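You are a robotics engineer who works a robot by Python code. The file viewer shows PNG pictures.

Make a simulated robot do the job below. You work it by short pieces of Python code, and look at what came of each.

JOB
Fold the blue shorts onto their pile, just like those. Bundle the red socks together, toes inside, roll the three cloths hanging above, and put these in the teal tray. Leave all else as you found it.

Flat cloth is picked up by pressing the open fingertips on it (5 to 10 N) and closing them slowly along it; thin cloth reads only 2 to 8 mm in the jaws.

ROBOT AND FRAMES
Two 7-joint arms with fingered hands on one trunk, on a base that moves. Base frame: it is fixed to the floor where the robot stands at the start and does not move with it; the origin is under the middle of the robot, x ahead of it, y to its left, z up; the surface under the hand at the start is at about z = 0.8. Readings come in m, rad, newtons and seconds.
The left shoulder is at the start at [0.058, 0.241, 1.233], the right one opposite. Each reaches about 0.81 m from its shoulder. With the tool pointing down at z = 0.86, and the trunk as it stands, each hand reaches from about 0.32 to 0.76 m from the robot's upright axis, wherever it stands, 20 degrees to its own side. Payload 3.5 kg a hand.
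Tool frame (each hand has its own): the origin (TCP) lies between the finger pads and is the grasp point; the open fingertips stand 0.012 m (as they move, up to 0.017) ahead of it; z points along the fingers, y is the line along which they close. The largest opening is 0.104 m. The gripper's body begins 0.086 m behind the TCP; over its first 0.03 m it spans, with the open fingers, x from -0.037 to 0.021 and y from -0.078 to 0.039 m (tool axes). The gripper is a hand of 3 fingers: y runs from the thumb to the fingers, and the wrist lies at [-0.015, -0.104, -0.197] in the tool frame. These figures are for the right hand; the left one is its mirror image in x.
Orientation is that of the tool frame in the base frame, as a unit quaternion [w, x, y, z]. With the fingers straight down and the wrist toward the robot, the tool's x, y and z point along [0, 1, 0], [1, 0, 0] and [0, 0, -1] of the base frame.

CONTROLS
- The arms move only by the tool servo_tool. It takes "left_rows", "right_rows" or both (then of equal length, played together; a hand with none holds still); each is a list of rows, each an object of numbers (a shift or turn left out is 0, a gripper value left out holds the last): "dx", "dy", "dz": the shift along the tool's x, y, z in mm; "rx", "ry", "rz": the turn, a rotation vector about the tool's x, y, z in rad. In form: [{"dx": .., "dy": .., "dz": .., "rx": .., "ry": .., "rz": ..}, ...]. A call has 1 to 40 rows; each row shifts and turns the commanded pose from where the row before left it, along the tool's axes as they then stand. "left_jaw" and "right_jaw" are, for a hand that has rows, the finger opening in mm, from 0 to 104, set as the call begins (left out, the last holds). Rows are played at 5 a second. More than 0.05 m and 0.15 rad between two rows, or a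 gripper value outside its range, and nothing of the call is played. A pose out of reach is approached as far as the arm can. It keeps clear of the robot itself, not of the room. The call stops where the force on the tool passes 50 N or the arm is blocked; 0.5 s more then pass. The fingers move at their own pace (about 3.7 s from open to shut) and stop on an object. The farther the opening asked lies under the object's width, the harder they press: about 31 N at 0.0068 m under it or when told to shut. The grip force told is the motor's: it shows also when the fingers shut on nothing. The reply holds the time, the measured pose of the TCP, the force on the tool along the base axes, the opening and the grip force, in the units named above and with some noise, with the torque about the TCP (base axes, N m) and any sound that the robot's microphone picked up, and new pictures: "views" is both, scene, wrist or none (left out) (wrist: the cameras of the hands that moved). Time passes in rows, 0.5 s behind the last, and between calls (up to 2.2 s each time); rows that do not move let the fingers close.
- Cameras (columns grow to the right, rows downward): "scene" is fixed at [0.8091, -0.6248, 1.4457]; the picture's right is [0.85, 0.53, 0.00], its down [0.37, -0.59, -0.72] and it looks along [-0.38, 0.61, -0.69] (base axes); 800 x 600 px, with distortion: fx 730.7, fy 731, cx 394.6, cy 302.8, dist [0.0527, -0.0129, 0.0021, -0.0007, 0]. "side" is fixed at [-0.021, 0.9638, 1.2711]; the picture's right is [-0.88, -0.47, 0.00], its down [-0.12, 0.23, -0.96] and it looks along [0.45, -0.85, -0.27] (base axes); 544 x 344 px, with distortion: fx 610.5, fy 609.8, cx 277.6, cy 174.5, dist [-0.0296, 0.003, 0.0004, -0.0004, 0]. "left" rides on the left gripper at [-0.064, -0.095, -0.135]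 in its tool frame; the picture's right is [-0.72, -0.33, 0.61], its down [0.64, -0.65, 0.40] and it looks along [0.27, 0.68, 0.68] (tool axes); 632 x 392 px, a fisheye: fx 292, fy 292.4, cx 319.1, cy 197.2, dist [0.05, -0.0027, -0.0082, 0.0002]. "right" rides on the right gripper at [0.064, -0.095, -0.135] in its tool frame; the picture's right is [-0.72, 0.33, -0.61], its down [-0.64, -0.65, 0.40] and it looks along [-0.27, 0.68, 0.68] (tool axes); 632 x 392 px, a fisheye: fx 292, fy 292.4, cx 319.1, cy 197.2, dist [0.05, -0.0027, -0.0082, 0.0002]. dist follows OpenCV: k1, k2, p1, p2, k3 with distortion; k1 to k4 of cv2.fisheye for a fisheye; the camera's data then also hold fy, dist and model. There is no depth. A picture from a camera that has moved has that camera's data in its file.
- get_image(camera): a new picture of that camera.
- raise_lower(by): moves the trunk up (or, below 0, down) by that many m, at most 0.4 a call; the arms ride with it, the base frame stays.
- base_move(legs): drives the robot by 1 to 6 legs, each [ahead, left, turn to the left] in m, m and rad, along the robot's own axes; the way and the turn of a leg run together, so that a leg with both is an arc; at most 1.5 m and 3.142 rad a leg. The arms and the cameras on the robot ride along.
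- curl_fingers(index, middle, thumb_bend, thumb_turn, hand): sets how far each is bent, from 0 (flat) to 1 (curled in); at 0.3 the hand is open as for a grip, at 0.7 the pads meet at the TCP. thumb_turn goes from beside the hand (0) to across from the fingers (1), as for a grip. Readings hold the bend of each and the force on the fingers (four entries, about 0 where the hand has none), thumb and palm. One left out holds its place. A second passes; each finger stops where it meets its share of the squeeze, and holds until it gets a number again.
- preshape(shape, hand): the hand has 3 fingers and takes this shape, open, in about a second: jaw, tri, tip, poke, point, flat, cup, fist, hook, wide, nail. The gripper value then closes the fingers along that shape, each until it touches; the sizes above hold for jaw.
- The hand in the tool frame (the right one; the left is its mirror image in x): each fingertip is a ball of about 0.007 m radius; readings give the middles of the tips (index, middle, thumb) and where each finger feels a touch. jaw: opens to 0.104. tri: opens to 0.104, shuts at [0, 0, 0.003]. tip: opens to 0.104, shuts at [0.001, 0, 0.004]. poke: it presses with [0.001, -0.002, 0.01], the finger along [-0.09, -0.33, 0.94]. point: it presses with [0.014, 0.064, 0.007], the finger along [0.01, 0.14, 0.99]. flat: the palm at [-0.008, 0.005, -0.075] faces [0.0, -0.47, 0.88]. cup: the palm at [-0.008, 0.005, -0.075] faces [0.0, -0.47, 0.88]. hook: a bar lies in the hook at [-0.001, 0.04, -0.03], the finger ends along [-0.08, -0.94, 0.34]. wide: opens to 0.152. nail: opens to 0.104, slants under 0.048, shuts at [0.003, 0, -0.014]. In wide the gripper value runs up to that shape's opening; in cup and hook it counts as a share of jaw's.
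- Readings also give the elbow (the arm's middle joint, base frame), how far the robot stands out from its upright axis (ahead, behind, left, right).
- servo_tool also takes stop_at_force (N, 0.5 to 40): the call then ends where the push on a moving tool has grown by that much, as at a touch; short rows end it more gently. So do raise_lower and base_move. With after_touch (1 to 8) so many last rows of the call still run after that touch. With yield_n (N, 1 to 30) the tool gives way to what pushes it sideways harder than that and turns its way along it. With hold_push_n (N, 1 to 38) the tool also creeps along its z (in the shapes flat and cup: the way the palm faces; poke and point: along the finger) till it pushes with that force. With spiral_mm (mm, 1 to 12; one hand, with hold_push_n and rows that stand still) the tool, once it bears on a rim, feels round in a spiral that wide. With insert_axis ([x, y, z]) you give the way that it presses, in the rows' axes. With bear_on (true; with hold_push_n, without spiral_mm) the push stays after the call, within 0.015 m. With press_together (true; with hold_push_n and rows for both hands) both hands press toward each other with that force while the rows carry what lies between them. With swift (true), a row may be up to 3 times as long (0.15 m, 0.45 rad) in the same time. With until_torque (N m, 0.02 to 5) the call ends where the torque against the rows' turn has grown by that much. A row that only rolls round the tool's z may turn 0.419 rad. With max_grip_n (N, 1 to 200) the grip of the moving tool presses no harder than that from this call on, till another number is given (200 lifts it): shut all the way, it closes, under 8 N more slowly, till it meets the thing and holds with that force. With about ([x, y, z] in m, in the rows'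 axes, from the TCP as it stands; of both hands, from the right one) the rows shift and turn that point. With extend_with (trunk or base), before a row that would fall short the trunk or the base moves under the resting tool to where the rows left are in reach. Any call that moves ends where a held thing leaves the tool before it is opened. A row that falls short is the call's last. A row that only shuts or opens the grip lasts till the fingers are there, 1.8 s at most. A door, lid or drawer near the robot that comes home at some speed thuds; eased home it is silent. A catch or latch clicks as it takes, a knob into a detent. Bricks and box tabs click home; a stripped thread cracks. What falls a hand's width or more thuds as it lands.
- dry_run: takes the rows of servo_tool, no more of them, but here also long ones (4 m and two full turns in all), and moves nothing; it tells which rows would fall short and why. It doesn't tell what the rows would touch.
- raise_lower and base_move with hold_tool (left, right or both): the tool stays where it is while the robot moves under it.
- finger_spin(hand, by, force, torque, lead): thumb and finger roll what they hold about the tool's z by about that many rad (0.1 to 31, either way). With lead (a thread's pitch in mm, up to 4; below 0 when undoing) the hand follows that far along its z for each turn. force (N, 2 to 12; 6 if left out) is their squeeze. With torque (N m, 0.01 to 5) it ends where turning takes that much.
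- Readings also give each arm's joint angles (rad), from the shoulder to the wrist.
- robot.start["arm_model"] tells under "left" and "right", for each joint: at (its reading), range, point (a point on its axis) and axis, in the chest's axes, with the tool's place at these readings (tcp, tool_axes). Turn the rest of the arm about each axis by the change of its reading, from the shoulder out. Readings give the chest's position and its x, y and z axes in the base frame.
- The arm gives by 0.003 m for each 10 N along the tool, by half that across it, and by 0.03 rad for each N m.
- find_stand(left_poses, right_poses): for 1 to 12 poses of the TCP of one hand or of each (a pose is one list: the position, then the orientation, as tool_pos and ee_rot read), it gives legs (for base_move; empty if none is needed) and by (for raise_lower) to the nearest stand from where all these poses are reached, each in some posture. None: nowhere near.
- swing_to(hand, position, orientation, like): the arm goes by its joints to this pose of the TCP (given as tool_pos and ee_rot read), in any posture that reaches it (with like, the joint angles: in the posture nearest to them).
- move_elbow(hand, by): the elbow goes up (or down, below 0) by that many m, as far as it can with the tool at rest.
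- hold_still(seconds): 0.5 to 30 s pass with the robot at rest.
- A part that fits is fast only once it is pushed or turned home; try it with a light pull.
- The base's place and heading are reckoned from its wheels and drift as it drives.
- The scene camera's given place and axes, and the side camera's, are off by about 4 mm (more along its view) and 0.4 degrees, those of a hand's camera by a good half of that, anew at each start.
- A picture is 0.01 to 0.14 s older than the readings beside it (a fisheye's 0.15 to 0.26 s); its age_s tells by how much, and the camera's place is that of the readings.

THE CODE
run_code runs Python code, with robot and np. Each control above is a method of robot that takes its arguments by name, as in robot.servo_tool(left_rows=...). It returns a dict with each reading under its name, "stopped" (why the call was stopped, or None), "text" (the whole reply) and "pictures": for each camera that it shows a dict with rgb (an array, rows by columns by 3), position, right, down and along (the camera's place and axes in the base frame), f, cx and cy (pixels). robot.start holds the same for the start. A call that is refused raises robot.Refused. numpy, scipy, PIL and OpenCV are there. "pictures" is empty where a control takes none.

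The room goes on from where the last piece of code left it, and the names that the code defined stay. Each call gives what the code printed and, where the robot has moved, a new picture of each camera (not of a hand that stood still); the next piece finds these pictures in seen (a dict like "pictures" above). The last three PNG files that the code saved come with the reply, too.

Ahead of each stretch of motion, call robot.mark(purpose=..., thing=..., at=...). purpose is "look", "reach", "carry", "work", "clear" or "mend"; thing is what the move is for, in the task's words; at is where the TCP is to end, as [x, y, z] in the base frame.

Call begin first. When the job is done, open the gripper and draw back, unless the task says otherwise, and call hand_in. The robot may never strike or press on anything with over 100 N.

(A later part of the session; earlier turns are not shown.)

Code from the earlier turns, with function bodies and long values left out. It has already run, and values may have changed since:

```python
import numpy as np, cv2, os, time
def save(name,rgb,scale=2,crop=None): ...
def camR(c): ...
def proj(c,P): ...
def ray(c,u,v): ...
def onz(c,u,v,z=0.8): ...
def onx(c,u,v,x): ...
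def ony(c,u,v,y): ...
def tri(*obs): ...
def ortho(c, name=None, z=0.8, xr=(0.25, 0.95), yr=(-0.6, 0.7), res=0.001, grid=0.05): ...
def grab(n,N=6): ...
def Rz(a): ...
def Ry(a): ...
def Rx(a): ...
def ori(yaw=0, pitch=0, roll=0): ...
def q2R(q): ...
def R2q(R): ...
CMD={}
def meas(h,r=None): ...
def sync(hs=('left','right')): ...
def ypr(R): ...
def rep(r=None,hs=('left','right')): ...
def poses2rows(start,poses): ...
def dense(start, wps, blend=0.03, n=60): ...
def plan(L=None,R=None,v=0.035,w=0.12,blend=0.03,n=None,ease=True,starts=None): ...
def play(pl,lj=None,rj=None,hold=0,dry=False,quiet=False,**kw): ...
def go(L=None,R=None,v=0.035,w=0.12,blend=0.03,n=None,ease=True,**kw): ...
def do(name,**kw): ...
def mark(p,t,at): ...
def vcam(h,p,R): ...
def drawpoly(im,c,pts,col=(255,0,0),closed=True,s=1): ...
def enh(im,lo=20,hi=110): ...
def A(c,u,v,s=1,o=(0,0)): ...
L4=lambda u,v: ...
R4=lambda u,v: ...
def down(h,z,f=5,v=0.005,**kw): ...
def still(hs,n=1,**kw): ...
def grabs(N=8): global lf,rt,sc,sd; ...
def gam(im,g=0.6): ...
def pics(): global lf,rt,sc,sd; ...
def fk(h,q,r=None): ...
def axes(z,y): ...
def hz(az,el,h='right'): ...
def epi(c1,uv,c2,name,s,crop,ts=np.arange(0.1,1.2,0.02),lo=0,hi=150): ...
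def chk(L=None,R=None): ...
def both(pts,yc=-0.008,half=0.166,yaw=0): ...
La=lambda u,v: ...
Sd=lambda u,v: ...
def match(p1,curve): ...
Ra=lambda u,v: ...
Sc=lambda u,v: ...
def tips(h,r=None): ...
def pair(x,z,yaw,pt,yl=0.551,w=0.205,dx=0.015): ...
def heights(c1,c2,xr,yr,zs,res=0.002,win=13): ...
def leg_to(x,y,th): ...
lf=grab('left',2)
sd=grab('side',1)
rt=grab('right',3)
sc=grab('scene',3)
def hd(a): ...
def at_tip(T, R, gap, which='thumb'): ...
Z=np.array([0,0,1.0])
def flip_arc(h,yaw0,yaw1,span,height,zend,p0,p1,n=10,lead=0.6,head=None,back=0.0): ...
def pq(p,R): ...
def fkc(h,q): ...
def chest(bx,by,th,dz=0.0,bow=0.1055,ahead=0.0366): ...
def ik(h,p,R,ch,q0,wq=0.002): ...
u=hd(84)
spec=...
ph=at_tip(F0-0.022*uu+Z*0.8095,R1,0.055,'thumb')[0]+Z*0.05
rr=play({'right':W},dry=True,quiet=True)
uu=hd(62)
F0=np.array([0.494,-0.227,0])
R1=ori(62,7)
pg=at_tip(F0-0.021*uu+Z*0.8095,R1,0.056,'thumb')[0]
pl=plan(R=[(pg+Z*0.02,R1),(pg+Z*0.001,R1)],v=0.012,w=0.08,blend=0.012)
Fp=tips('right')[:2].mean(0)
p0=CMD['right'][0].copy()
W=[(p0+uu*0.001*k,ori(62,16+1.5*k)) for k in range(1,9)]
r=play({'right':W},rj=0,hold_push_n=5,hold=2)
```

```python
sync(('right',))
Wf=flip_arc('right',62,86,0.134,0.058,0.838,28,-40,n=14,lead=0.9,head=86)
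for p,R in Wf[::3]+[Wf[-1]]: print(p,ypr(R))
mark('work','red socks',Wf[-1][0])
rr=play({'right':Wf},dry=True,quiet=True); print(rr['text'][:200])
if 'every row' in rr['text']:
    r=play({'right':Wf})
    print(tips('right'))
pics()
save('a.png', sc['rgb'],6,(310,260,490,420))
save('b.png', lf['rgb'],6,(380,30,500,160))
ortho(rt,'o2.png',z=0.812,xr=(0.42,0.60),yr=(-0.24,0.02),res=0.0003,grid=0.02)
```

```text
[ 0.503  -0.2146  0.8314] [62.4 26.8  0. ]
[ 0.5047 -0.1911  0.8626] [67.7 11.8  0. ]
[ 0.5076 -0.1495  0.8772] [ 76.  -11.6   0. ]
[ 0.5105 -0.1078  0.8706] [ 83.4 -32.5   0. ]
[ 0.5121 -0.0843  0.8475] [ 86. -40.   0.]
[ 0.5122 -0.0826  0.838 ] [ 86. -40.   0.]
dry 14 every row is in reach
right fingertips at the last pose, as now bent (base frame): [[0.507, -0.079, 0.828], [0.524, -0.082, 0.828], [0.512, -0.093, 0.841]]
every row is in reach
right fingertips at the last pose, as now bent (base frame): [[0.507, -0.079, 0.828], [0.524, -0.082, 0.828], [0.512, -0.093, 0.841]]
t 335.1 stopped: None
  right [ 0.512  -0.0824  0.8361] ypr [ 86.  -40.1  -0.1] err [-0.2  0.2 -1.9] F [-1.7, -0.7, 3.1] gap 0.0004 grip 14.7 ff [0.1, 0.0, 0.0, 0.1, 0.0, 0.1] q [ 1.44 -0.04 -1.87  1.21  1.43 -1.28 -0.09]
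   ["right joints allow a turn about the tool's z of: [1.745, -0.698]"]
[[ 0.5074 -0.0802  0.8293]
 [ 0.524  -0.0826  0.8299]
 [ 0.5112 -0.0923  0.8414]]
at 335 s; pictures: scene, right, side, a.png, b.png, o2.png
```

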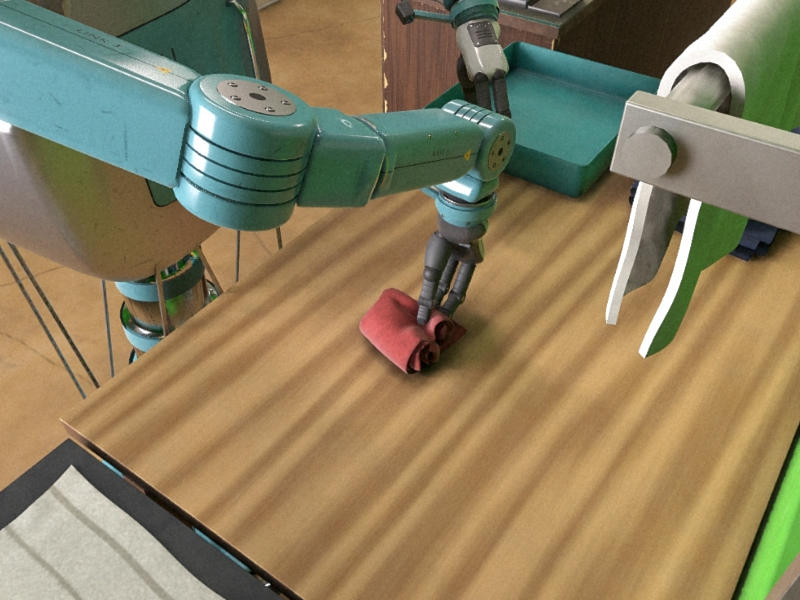

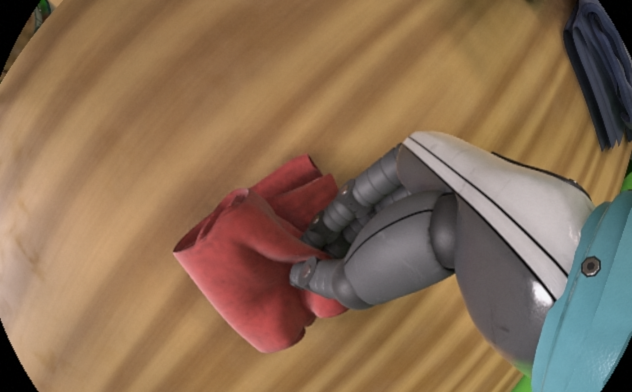

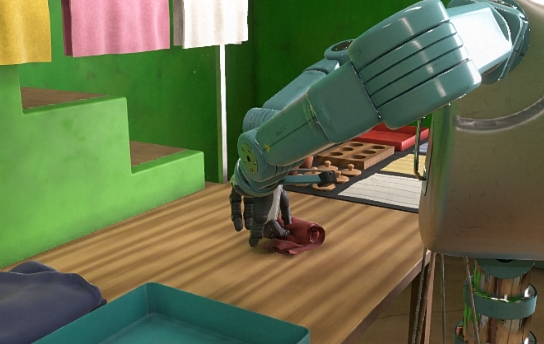

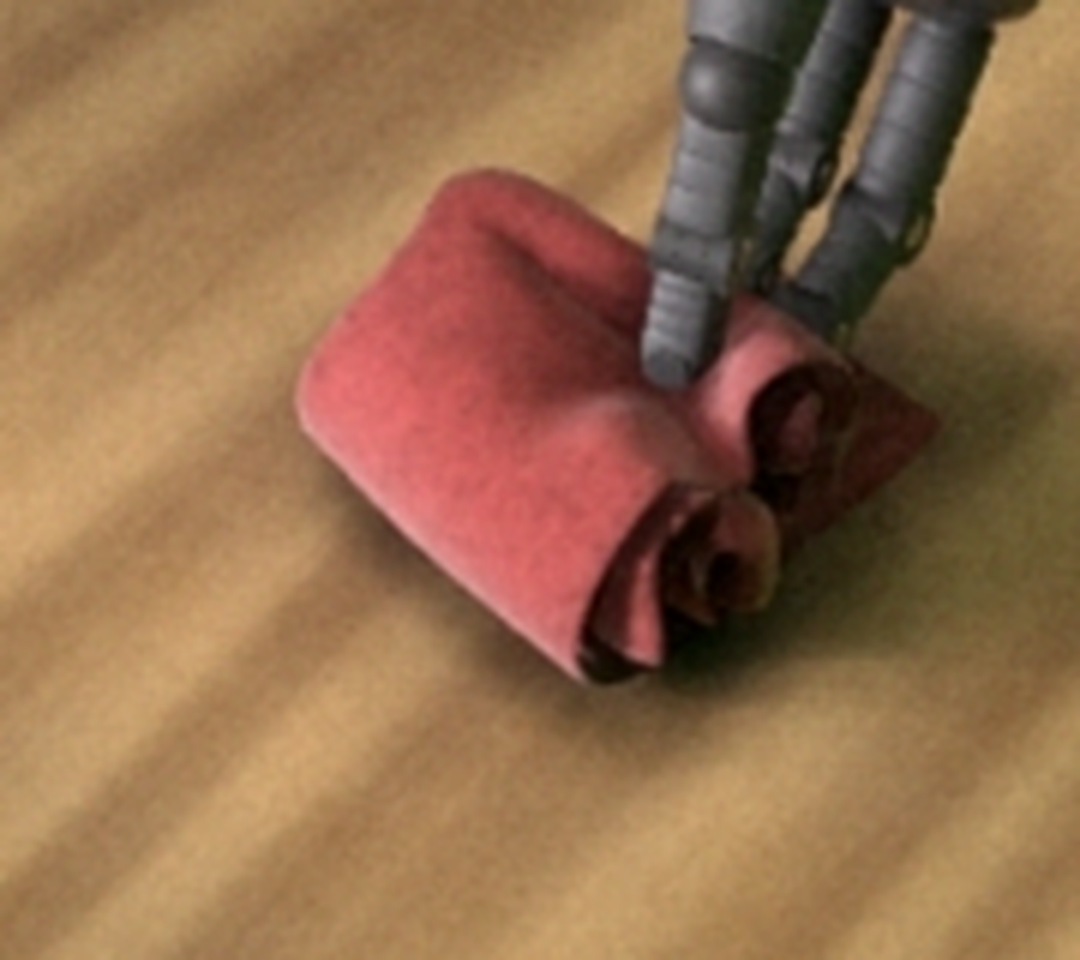

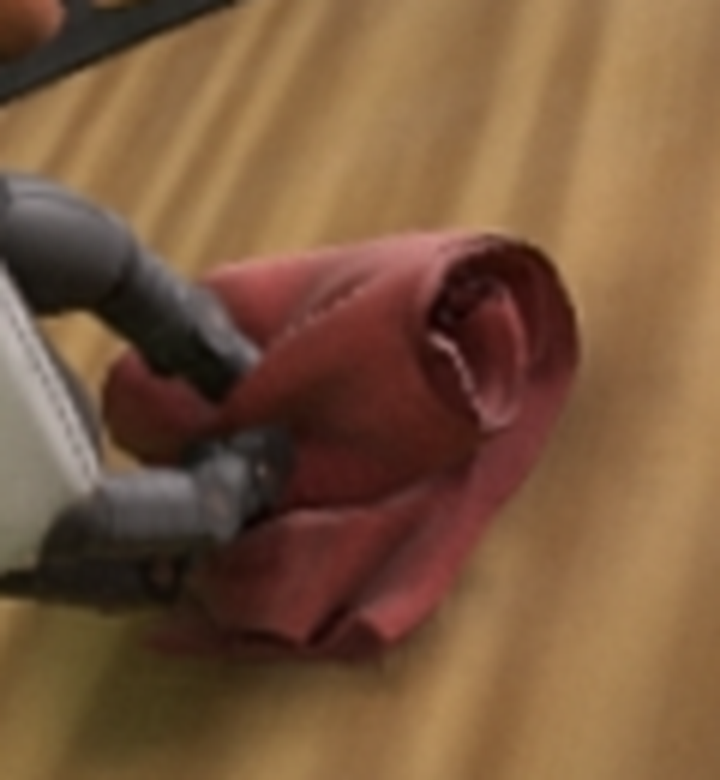

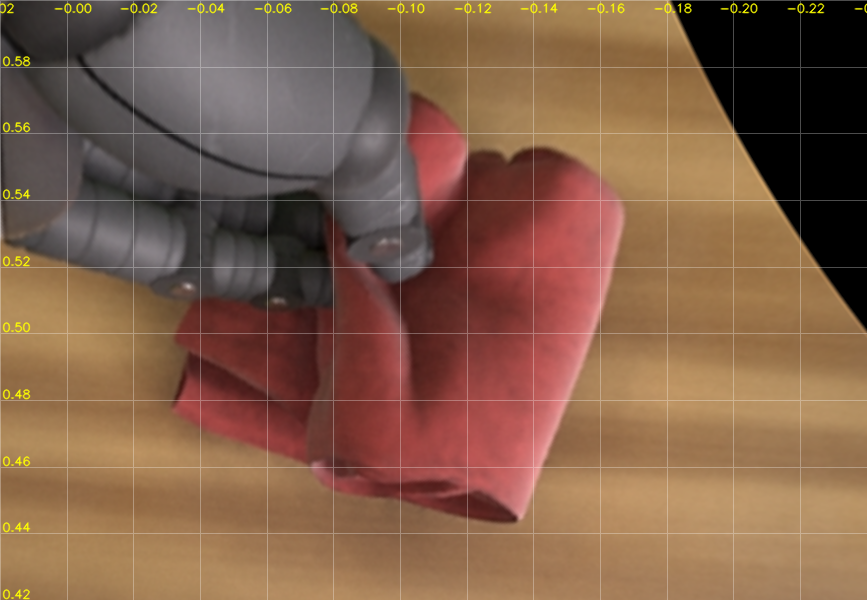

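```python
sync(('right',))
u=hd(86)
Fp=tips('right')[:2].mean(0)
W=[]
spec=[(0.001,0.000,0.018,-39),(0.003,0.000,0.019,-37),(0.006,0.000,0.022,-34),(0.011,0.000,0.027,-30),(0.018,0.000,0.032,-26),(0.025,0.003,0.037,-21),(0.031,0.010,0.042,-16),(0.033,0.022,0.047,-11),(0.028,0.036,0.052,-6),(0.012,0.046,0.056,-2)]
for i,(s,dz,g,pt) in enumerate(spec):
    R=ori(86-max(0,i-6)*1,pt)
    W.append(at_tip(Fp+u*s+Z*dz,R,g,'finger'))
uu=hd(76); F0=np.array([0.497,-0.152,0])
R1=ori(76,18)
ph=at_tip(F0-0.018*uu+Z*0.8095,R1,0.068,'thumb')[0]+Z*0.055
for s in (0.3,0.6,0.85,1.0):
    W.append((W[9][0]*(1-s)+ph*s+Z*0.005*np.sin(np.pi*s),ori(83-7*s,-2+20*s)))
mark('reach','red socks',ph)
rr=play({'right':W},dry=True,quiet=True); print(rr['text'][:60])
r=play({'right':W},rj=54)
print(tips('right'))
pics()
save('a.png', sc['rgb'],6,(310,260,490,420))
save('b.png', lf['rgb'],6,(380,30,500,160))
ortho(rt,'o2.png',z=0.812,xr=(0.42,0.60),yr=(-0.24,0.02),res=0.0003,grid=0.02)
```

```text
dry 14 every row is in reach
right fingertips at the last pose, as now bent (base frame): [[0.499, -0.125, 0.88], [0.514, -0.129, 0.878], [0.5, -0.142, 0.874]]
every row is in reach
right fingertips at the last pose, as 
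t 338.4 stopped: None
  right [ 0.502  -0.1325  0.881 ] ypr [75.7 18.   0.1] err [ 0.1 -0.3  0.3] F [0.2, 0.3, 0.4] gap 0.0536 grip 0.1 ff [0.0, 0.0, 0.0, 0.0, 0.0, 0.0] q [ 1.13  0.85 -1.59  1.99  1.07 -0.37 -0.02]
   ["right joints allow a turn about the tool's z of: [2.094, 0.0]"]
[[ 0.5048 -0.0978  0.888 ]
 [ 0.5206 -0.1028  0.887 ]
 [ 0.4937 -0.1634  0.8669]]
at 339 s; pictures: scene, right, side, a.png, b.png, o2.png
```

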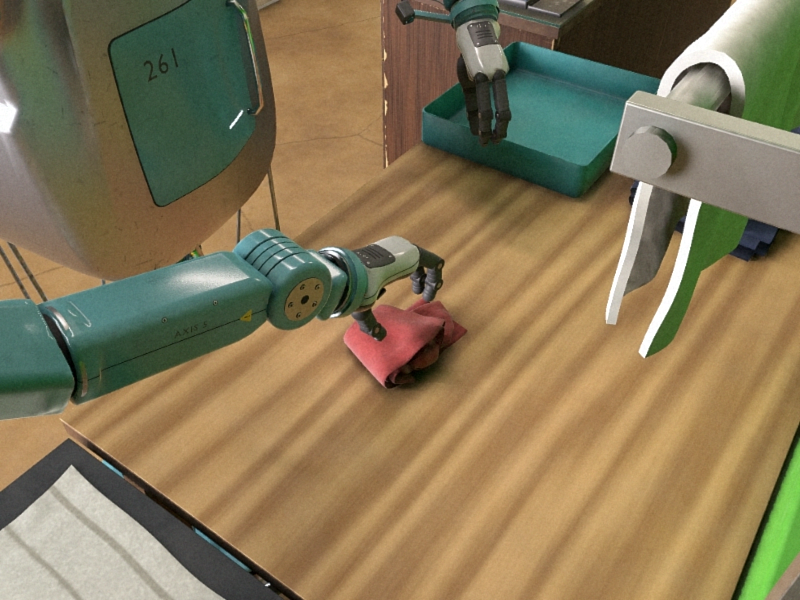

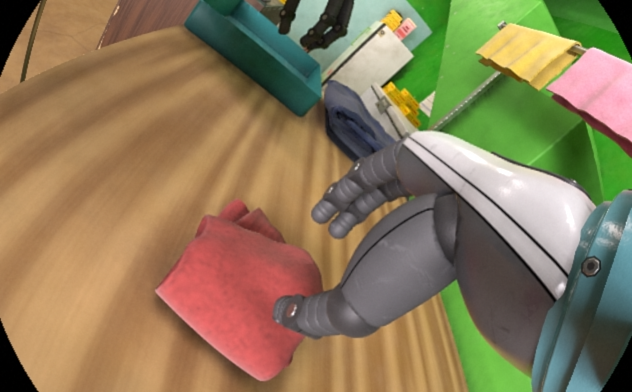

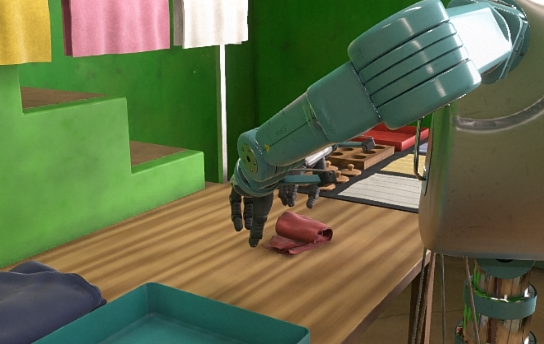

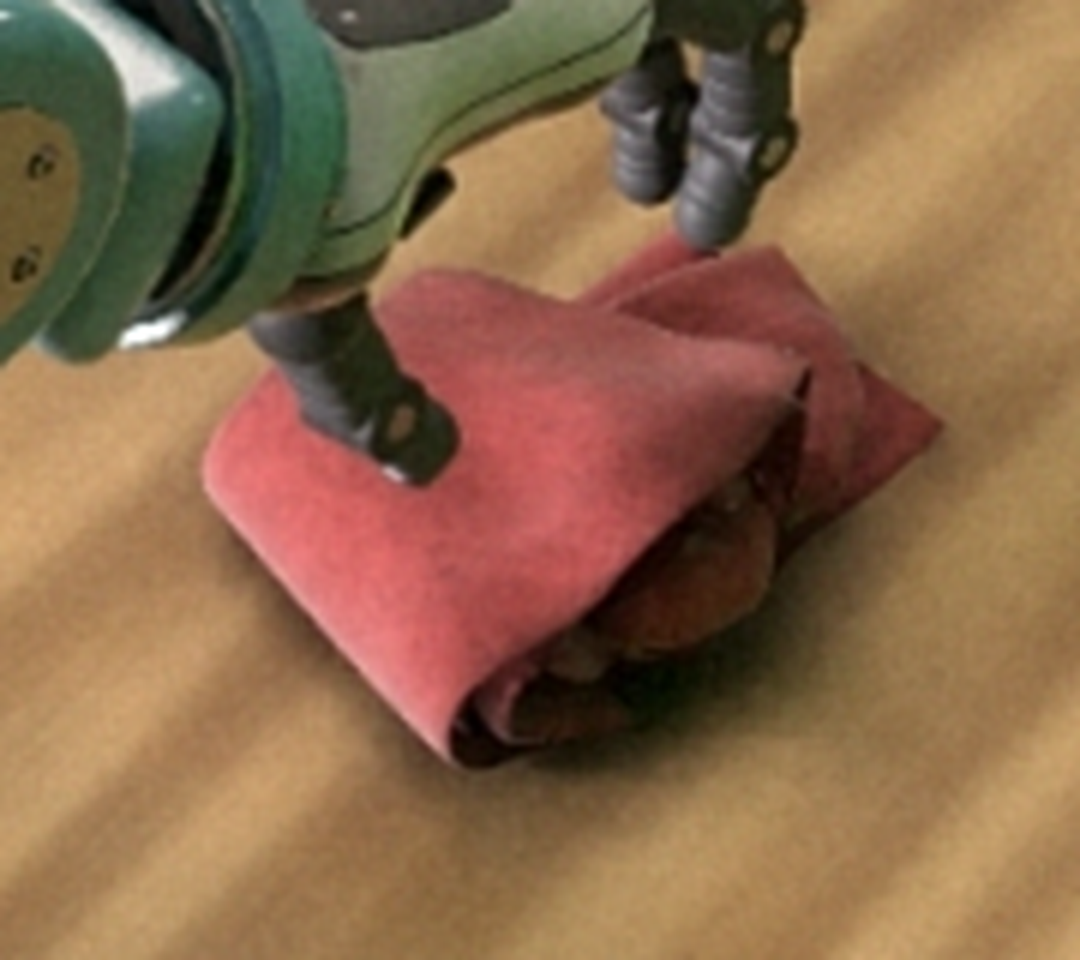

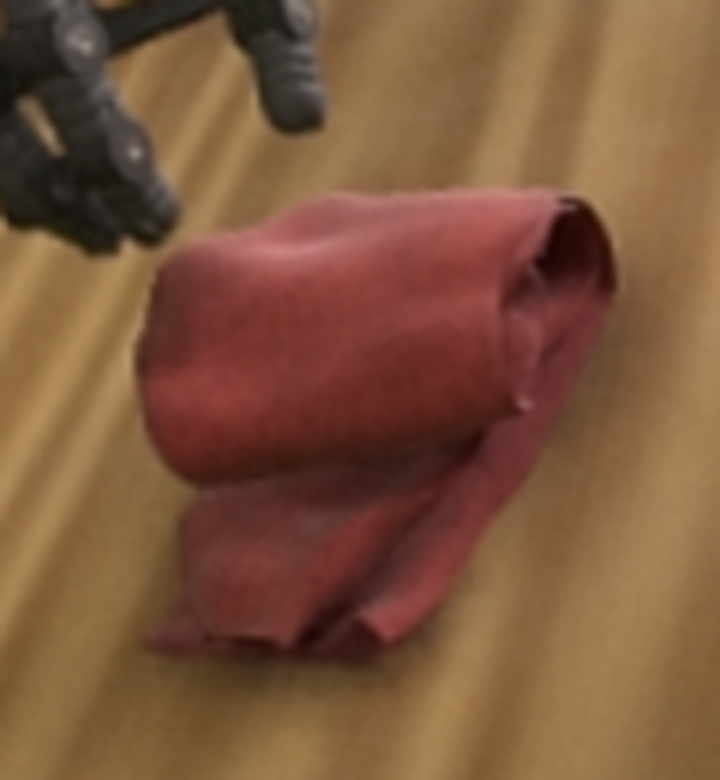

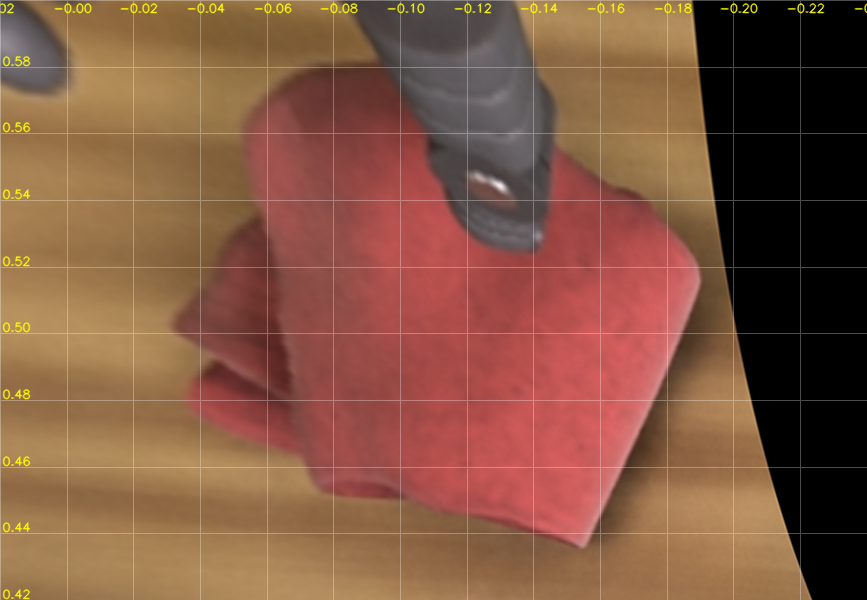

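```python
uu=hd(72); F0=np.array([0.482,-0.174,0])
R1=ori(72,14)
pg=at_tip(F0-0.020*uu+Z*0.8095,R1,0.066,'thumb')[0]
mark('reach','red socks',pg)
pl=plan(R=[(pg+Z*0.03-0.002*uu,R1),(pg+Z*0.001,R1)],v=0.013,w=0.08,blend=0.012)
r=play(pl,rj=50,quiet=True)
r=still('right',2,hold_push_n=6)
print(tips('right'))
pics()
save('a.png', sc['rgb'],6,(310,260,490,420))
```

```text
t 341.3 stopped: None
  right [ 0.4872 -0.1562  0.822 ] ypr [71.8 14.   0.4] err [-0.5  0.3 -1.7] F [-0.5, 0.0, 2.1] gap 0.0496 grip 0.1 ff [0.0, 0.1, 0.1, 0.0, 0.1, 0.0] q [ 0.95  0.85 -1.55  1.94  0.85 -0.38  0.09]
   ["right joints allow a turn about the tool's z of: [2.269, -0.175]"]
[[ 0.4921 -0.1238  0.8259]
 [ 0.5079 -0.1299  0.8256]
 [ 0.478  -0.1862  0.8118]]
at 341 s; pictures: scene, right, side, a.png
```

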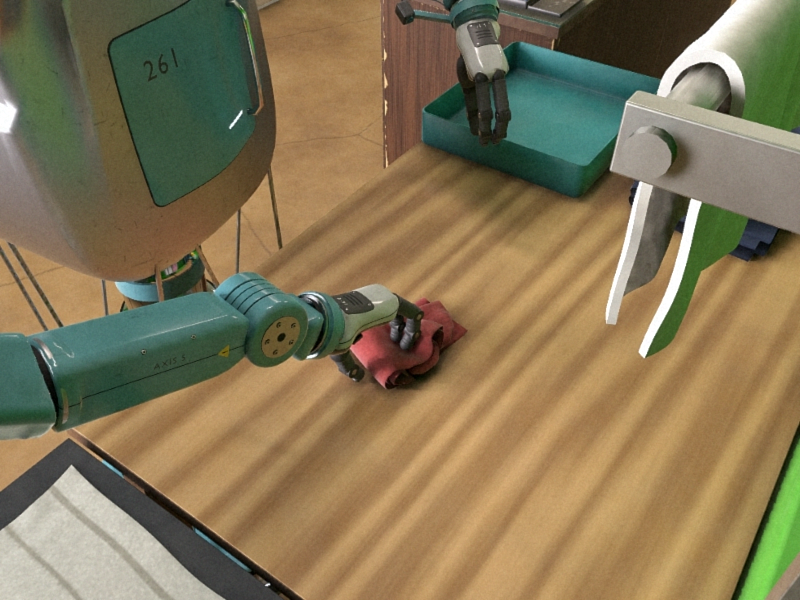

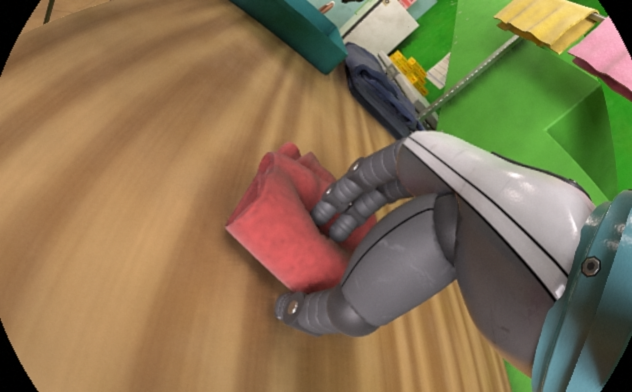

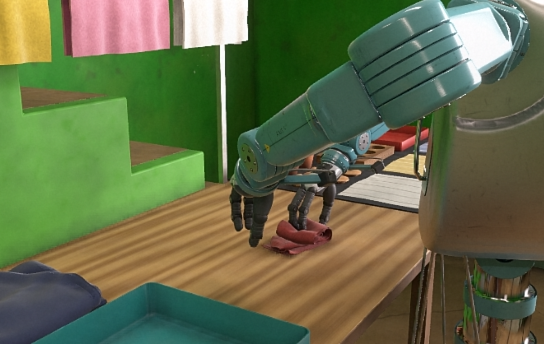

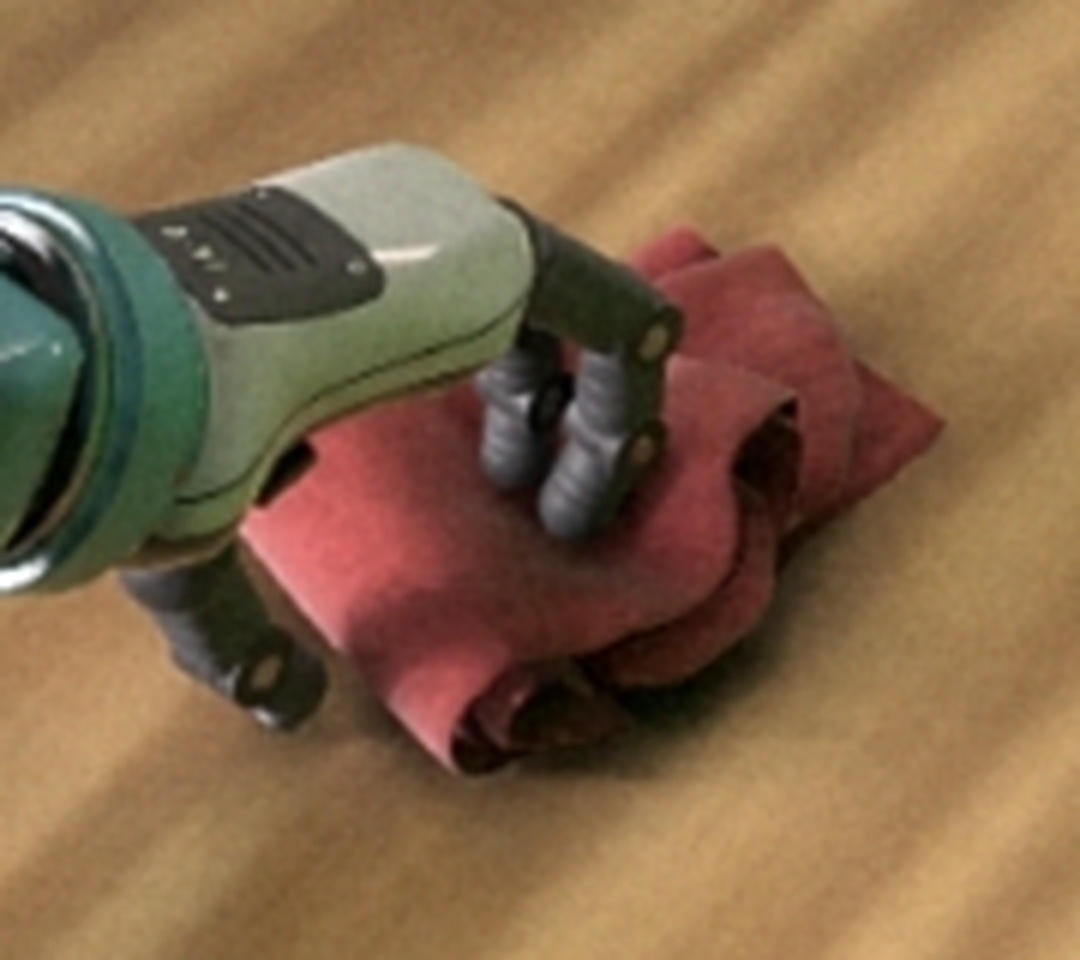

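```python
sync(('right',))
p0=CMD['right'][0].copy()
W=[(p0+uu*0.0021*k-Z*0.0002*k,ori(72,14+1.4*k)) for k in range(1,9)]
r=play({'right':W},rj=0,hold_push_n=6,hold=2)
print(tips('right'), r['right_fingertips'])
pics()
save('a.png', sc['rgb'],6,(310,260,490,420))
save('b.png', lf['rgb'],6,(380,30,500,160))
```

```text
t 343.8 stopped: None
  right [ 0.4925 -0.1395  0.8229] ypr [71.9 25.3 -0.1] err [0.1 0.7 2.5] F [-0.9, -0.4, 5.4] gap 0.0089 grip 15.7 ff [0.1, 0.0, 0.0, 0.0, 0.0, 0.0] q [ 0.89  0.85 -1.56  1.87  0.83 -0.11  0.04]
   ["right joints allow a turn about the tool's z of: [1.396, 0.0]"]
[[ 0.4898 -0.1279  0.8231]
 [ 0.5061 -0.1314  0.8235]
 [ 0.4887 -0.1507  0.8149]] [[0.0062, 0.0093, 0.0042], [-0.0104, 0.011, 0.0046], [0.0002, -0.0141, 0.0022]]
at 344 s; pictures: scene, right, side, a.png, b.png
```

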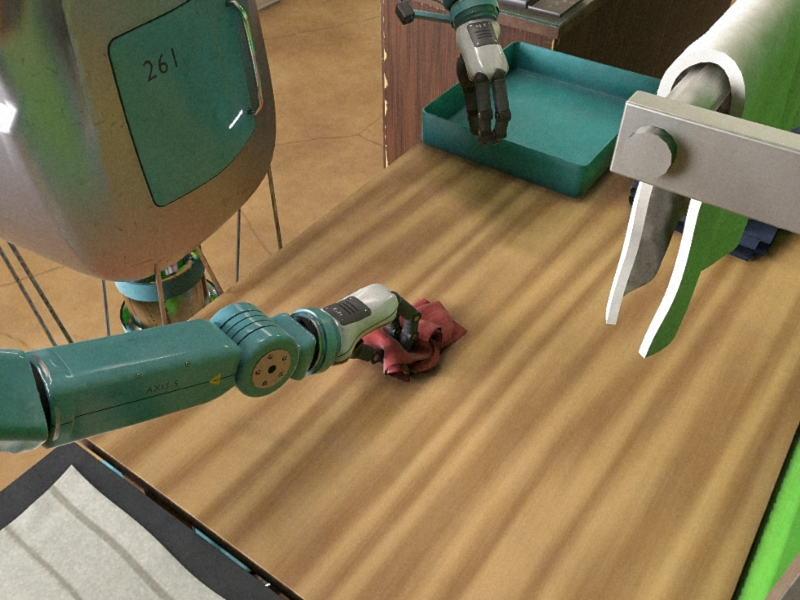

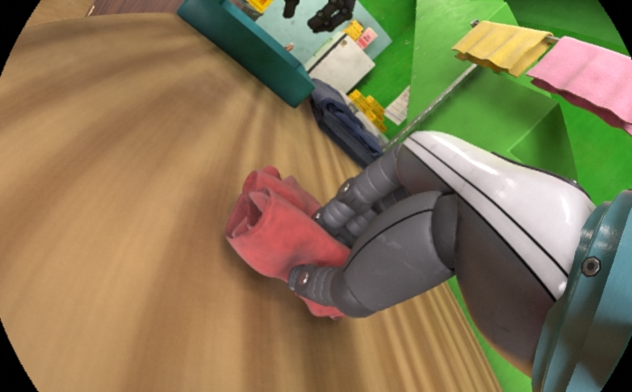

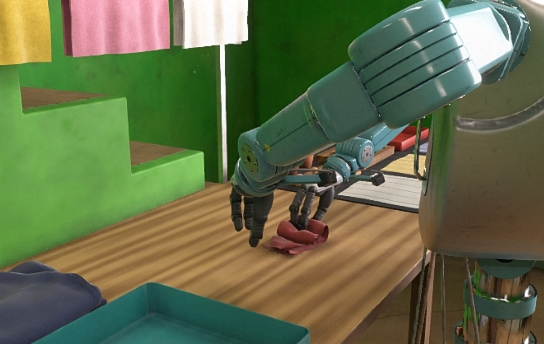

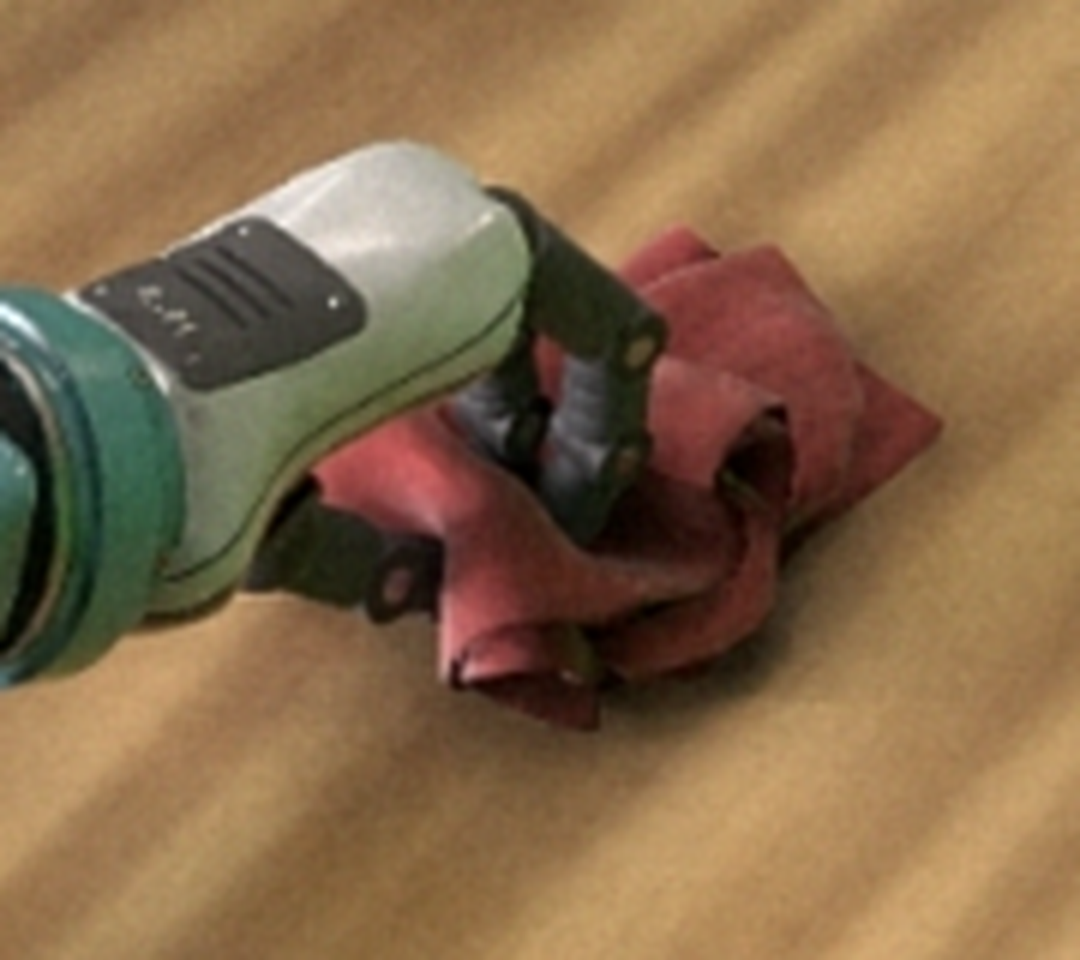

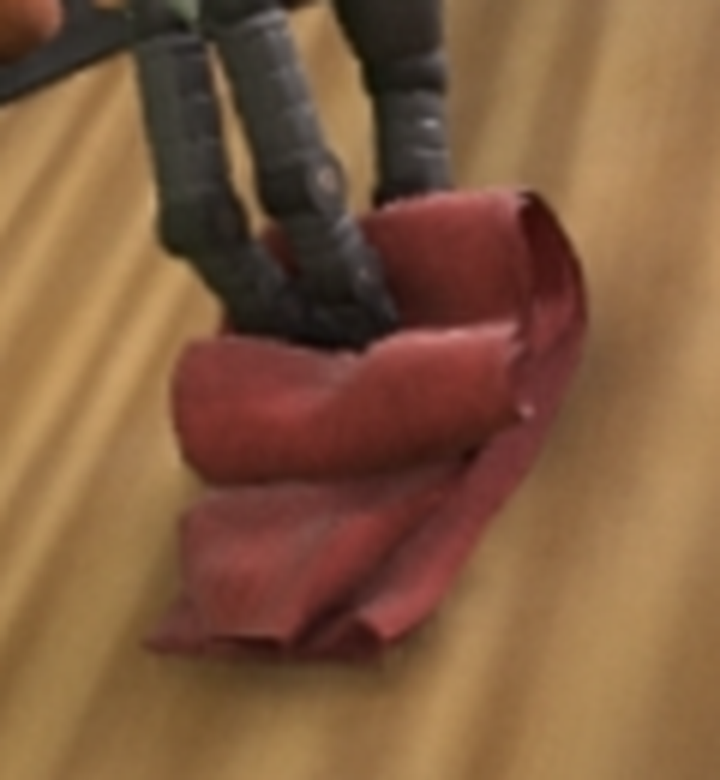

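```python
sync(('right',))
Wf=flip_arc('right',72,84,0.108,0.050,0.834,25,-42,n=13,lead=0.9,head=83)
for p,R in Wf[::3]+[Wf[-1]]: print(p,ypr(R))
mark('work','red socks',Wf[-1][0])
rr=play({'right':Wf},dry=True,quiet=True); print(rr['text'][:200])
if 'every row' in rr['text']:
    r=play({'right':Wf})
    print(tips('right'))
pics()
save('a.png', sc['rgb'],6,(330,240,510,400))
save('b.png', lf['rgb'],6,(380,40,500,170))
save('c.png', sd['rgb'],8,(240,200,340,270))
```

```text
[ 0.4927 -0.1379  0.8344] [72.2 23.6  0. ]
[ 0.4953 -0.1163  0.8629] [75.2  6.9  0. ]
[ 0.4999 -0.0794  0.873 ] [ 79.7 -18.3   0. ]
[ 0.504  -0.0458  0.8609] [ 83.3 -38.2   0. ]
[ 0.5057 -0.0323  0.834 ] [ 84. -42.   0.]
[ 0.5057 -0.0323  0.834 ] [ 84. -42.   0.]
dry 13 every row is in reach
right fingertips at the last pose, as now bent (base frame): [[0.5, -0.028, 0.82], [0.517, -0.028, 0.82], [0.503, -0.045, 0.838]]
every row is in reach
right fingertips at the last pose, as now bent (base frame): [[0.5, -0.028, 0.82], [0.517, -0.028, 0.82], [0.503, -0.045, 0.838]]
Traceback (most recent call last):
  File "code141", line 7, in <module>
    r=play({'right':Wf})
  File "code4", line 83, in play
    r=robot.servo_tool(**a,**kw);ST['r']=r;LOG.append(r['text'])
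Refused: row 6 steps farther than a row can; nothing moved
at 344 s; pictures: scene, side
```

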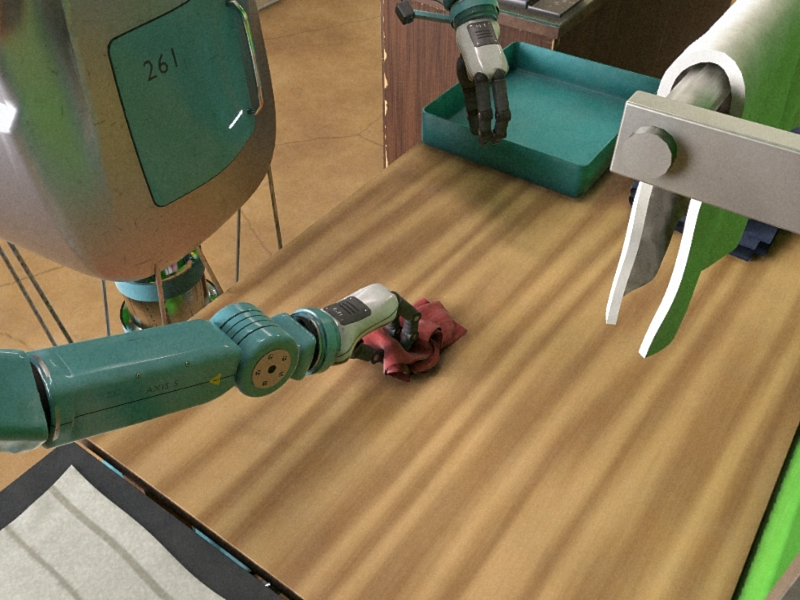

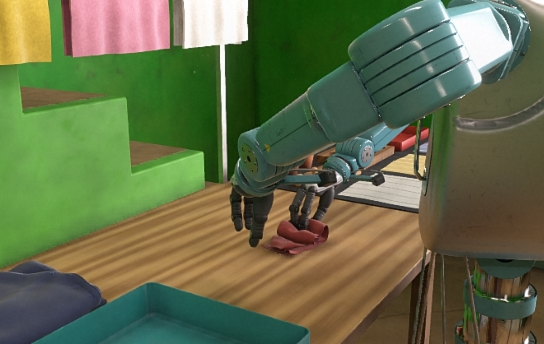

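```python
sync(('right',))
Wf=flip_arc('right',72,84,0.108,0.050,0.834,25,-42,n=15,lead=0.92,head=83)
r=play({'right':Wf})
print(tips('right'))
pics()
save('a.png', sc['rgb'],6,(330,240,510,400))
save('b.png', lf['rgb'],6,(380,40,500,170))
save('c.png', sd['rgb'],8,(240,200,340,270))
```

```text
t 347.2 stopped: None
  right [ 0.505  -0.0321  0.8312] ypr [ 84.  -42.2  -0.1] err [-0.7  0.2 -2.8] F [-1.6, -1.2, 4.1] gap 0.0056 grip 15.4 ff [0.0, 0.0, 0.0, 0.0, 0.0, 0.1] q [ 1.27 -0.24 -1.64  0.9   1.22 -1.44 -0.17]
   ["right joints allow a turn about the tool's z of: [1.222, -0.349]"]
[[ 0.5001 -0.0288  0.8222]
 [ 0.5163 -0.0289  0.8226]
 [ 0.5035 -0.0439  0.839 ]]
at 347 s; pictures: scene, right, side, a.png, b.png, c.png
```

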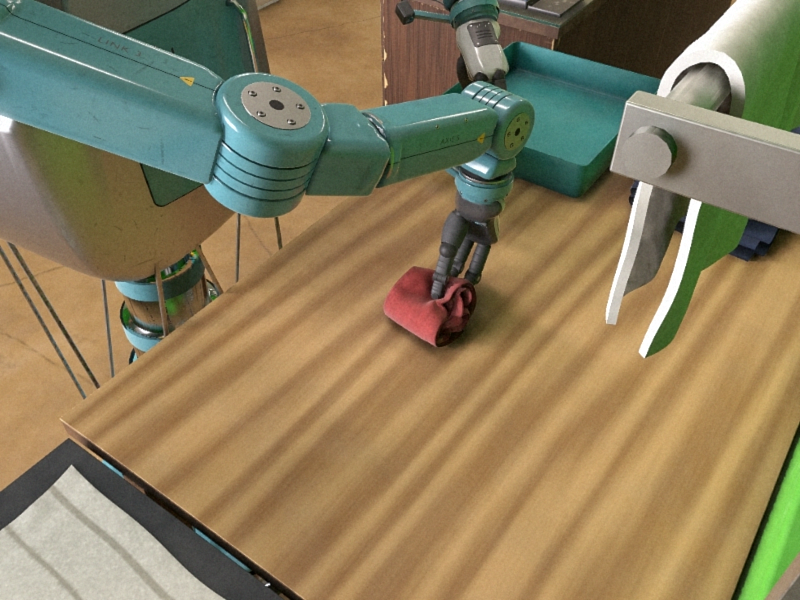

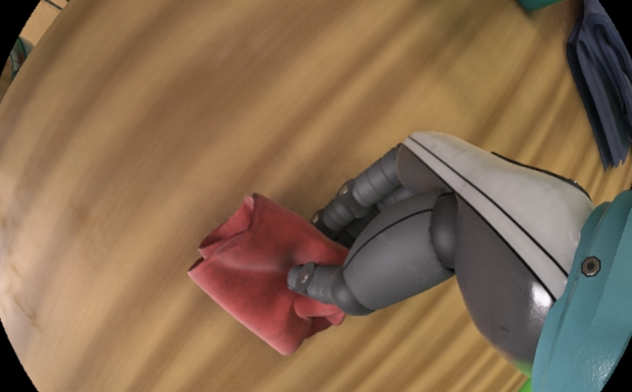

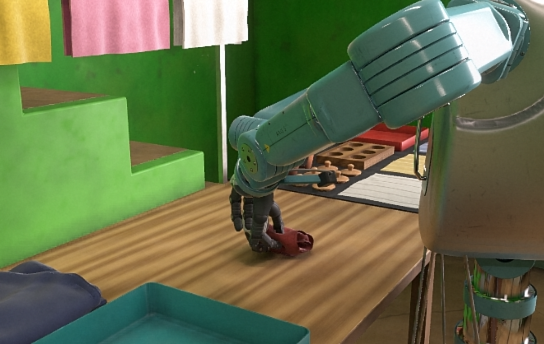

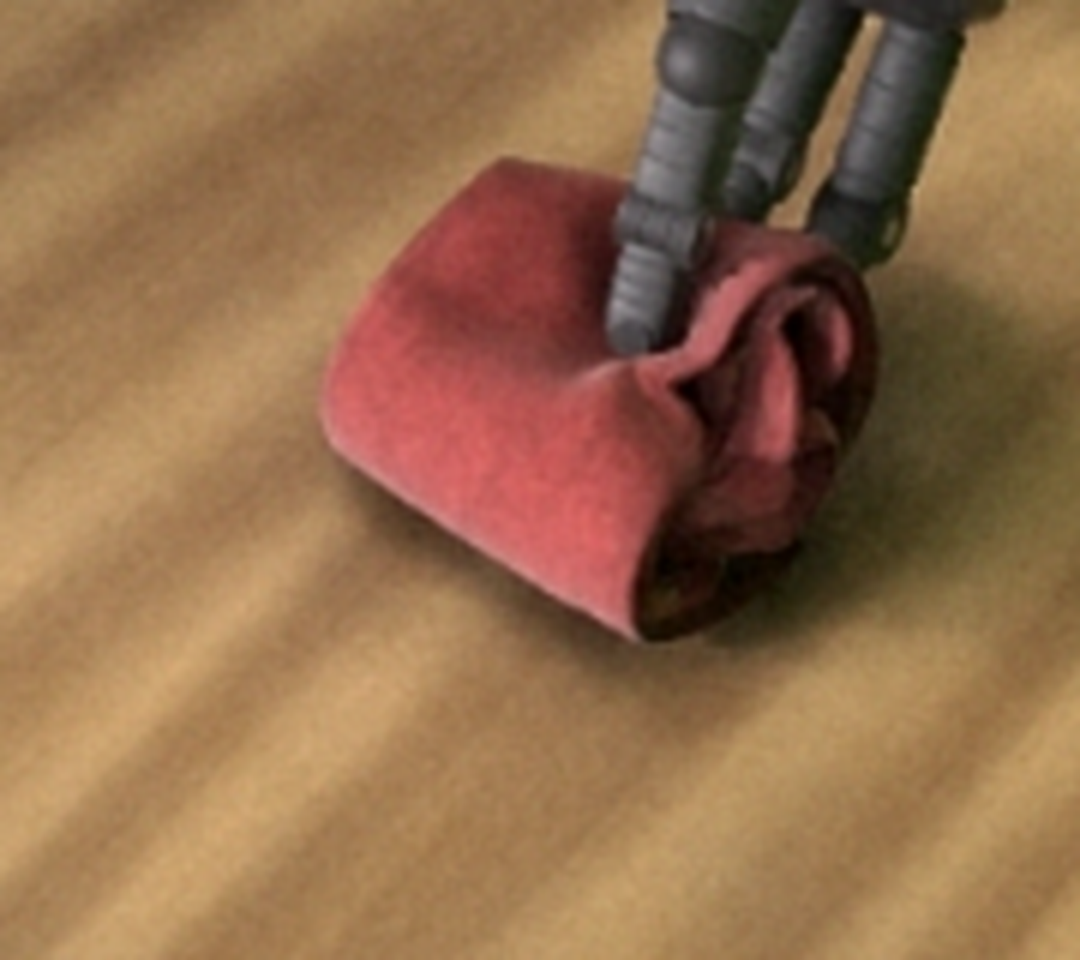

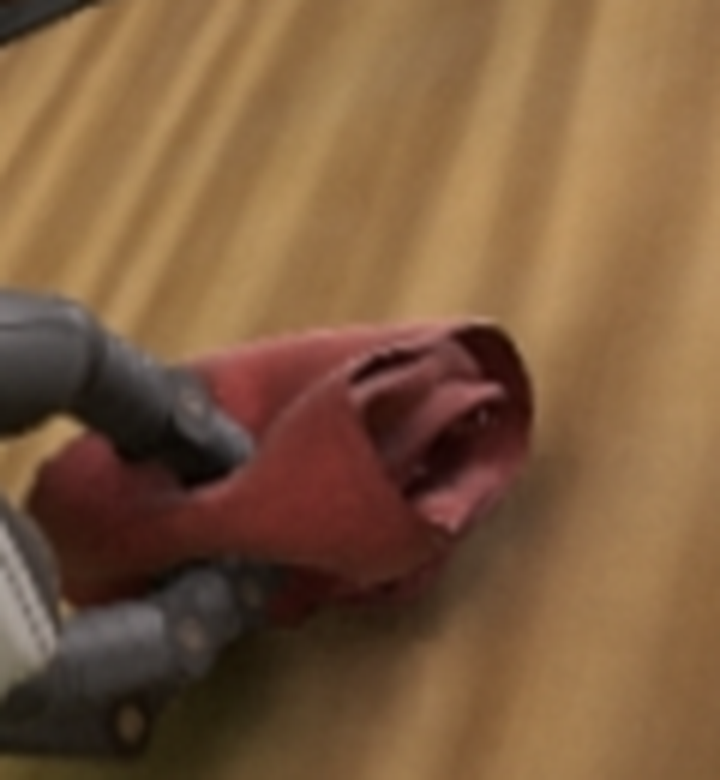

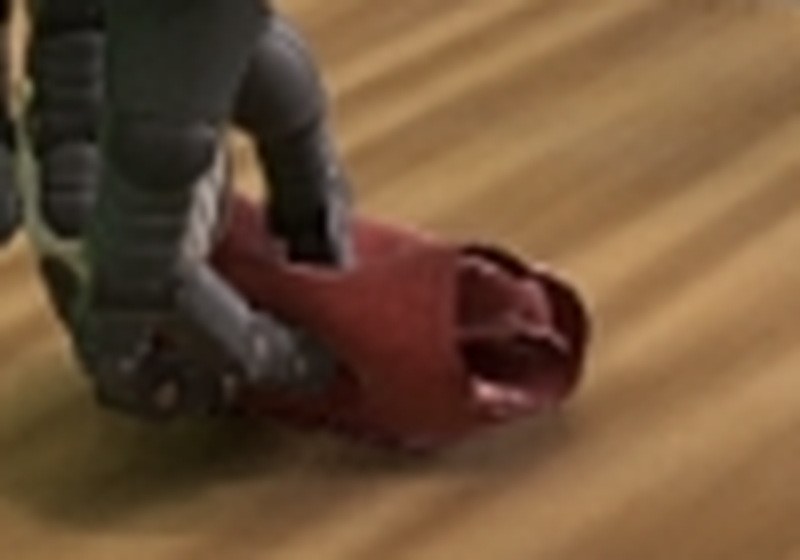

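```python
sync(('right',))
u=hd(84)
Fp=tips('right')[:2].mean(0)
W=[]
spec=[(0.001,-0.001,0.022,-39),(0.003,-0.002,0.023,-35),(0.006,-0.003,0.026,-31),(0.012,-0.004,0.030,-27),(0.019,-0.004,0.035,-24),(0.027,-0.002,0.040,-21),(0.035,0.004,0.045,-18),(0.040,0.016,0.050,-15),(0.040,0.033,0.052,-11),(0.033,0.052,0.054,-6),(0.020,0.070,0.054,0),(0.005,0.085,0.054,5)]
for i,(s,dz,g,pt) in enumerate(spec):
    R=ori(84-max(0,i-7)*4,pt)
    W.append(at_tip(Fp+u*s+Z*dz,R,g,'finger'))
mark('clear','red socks',W[-1][0])
rr=play({'right':W},dry=True,quiet=True); print(rr['text'][:60])
r=play({'right':W},rj=41)
print(tips('right'))
pics()
save('a.png', sc['rgb'],6,(330,240,510,400))
save('b.png', lf['rgb'],6,(380,40,500,170))
save('c.png', sd['rgb'],8,(240,200,340,270))
```

```text
dry 12 every row is in reach
right fingertips at the last pose, as now bent (base frame): [[0.494, -0.047, 0.903], [0.51, -0.052, 0.905], [0.49, -0.069, 0.903]]
every row is in reach
right fingertips at the last pose, as 
t 350.1 stopped: None
  right [ 0.496  -0.0569  0.9076] ypr [68.1  5.  -0.1] err [ 0.2 -0.8 -0.3] F [-0.7, 0.0, -0.2] gap 0.0429 grip 0.1 ff [0.1, 0.0, 0.0, 0.0, 0.0, 0.0] q [ 1.09  0.5  -1.39  1.98  0.8  -0.97  0.39]
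   ["right joints allow a turn about the tool's z of: [1.396, -3.316]"]
[[ 0.5007 -0.0276  0.9062]
 [ 0.5164 -0.0354  0.9057]
 [ 0.4856 -0.0837  0.9015]]
at 350 s; pictures: scene, right, side, a.png, b.png, c.png
```

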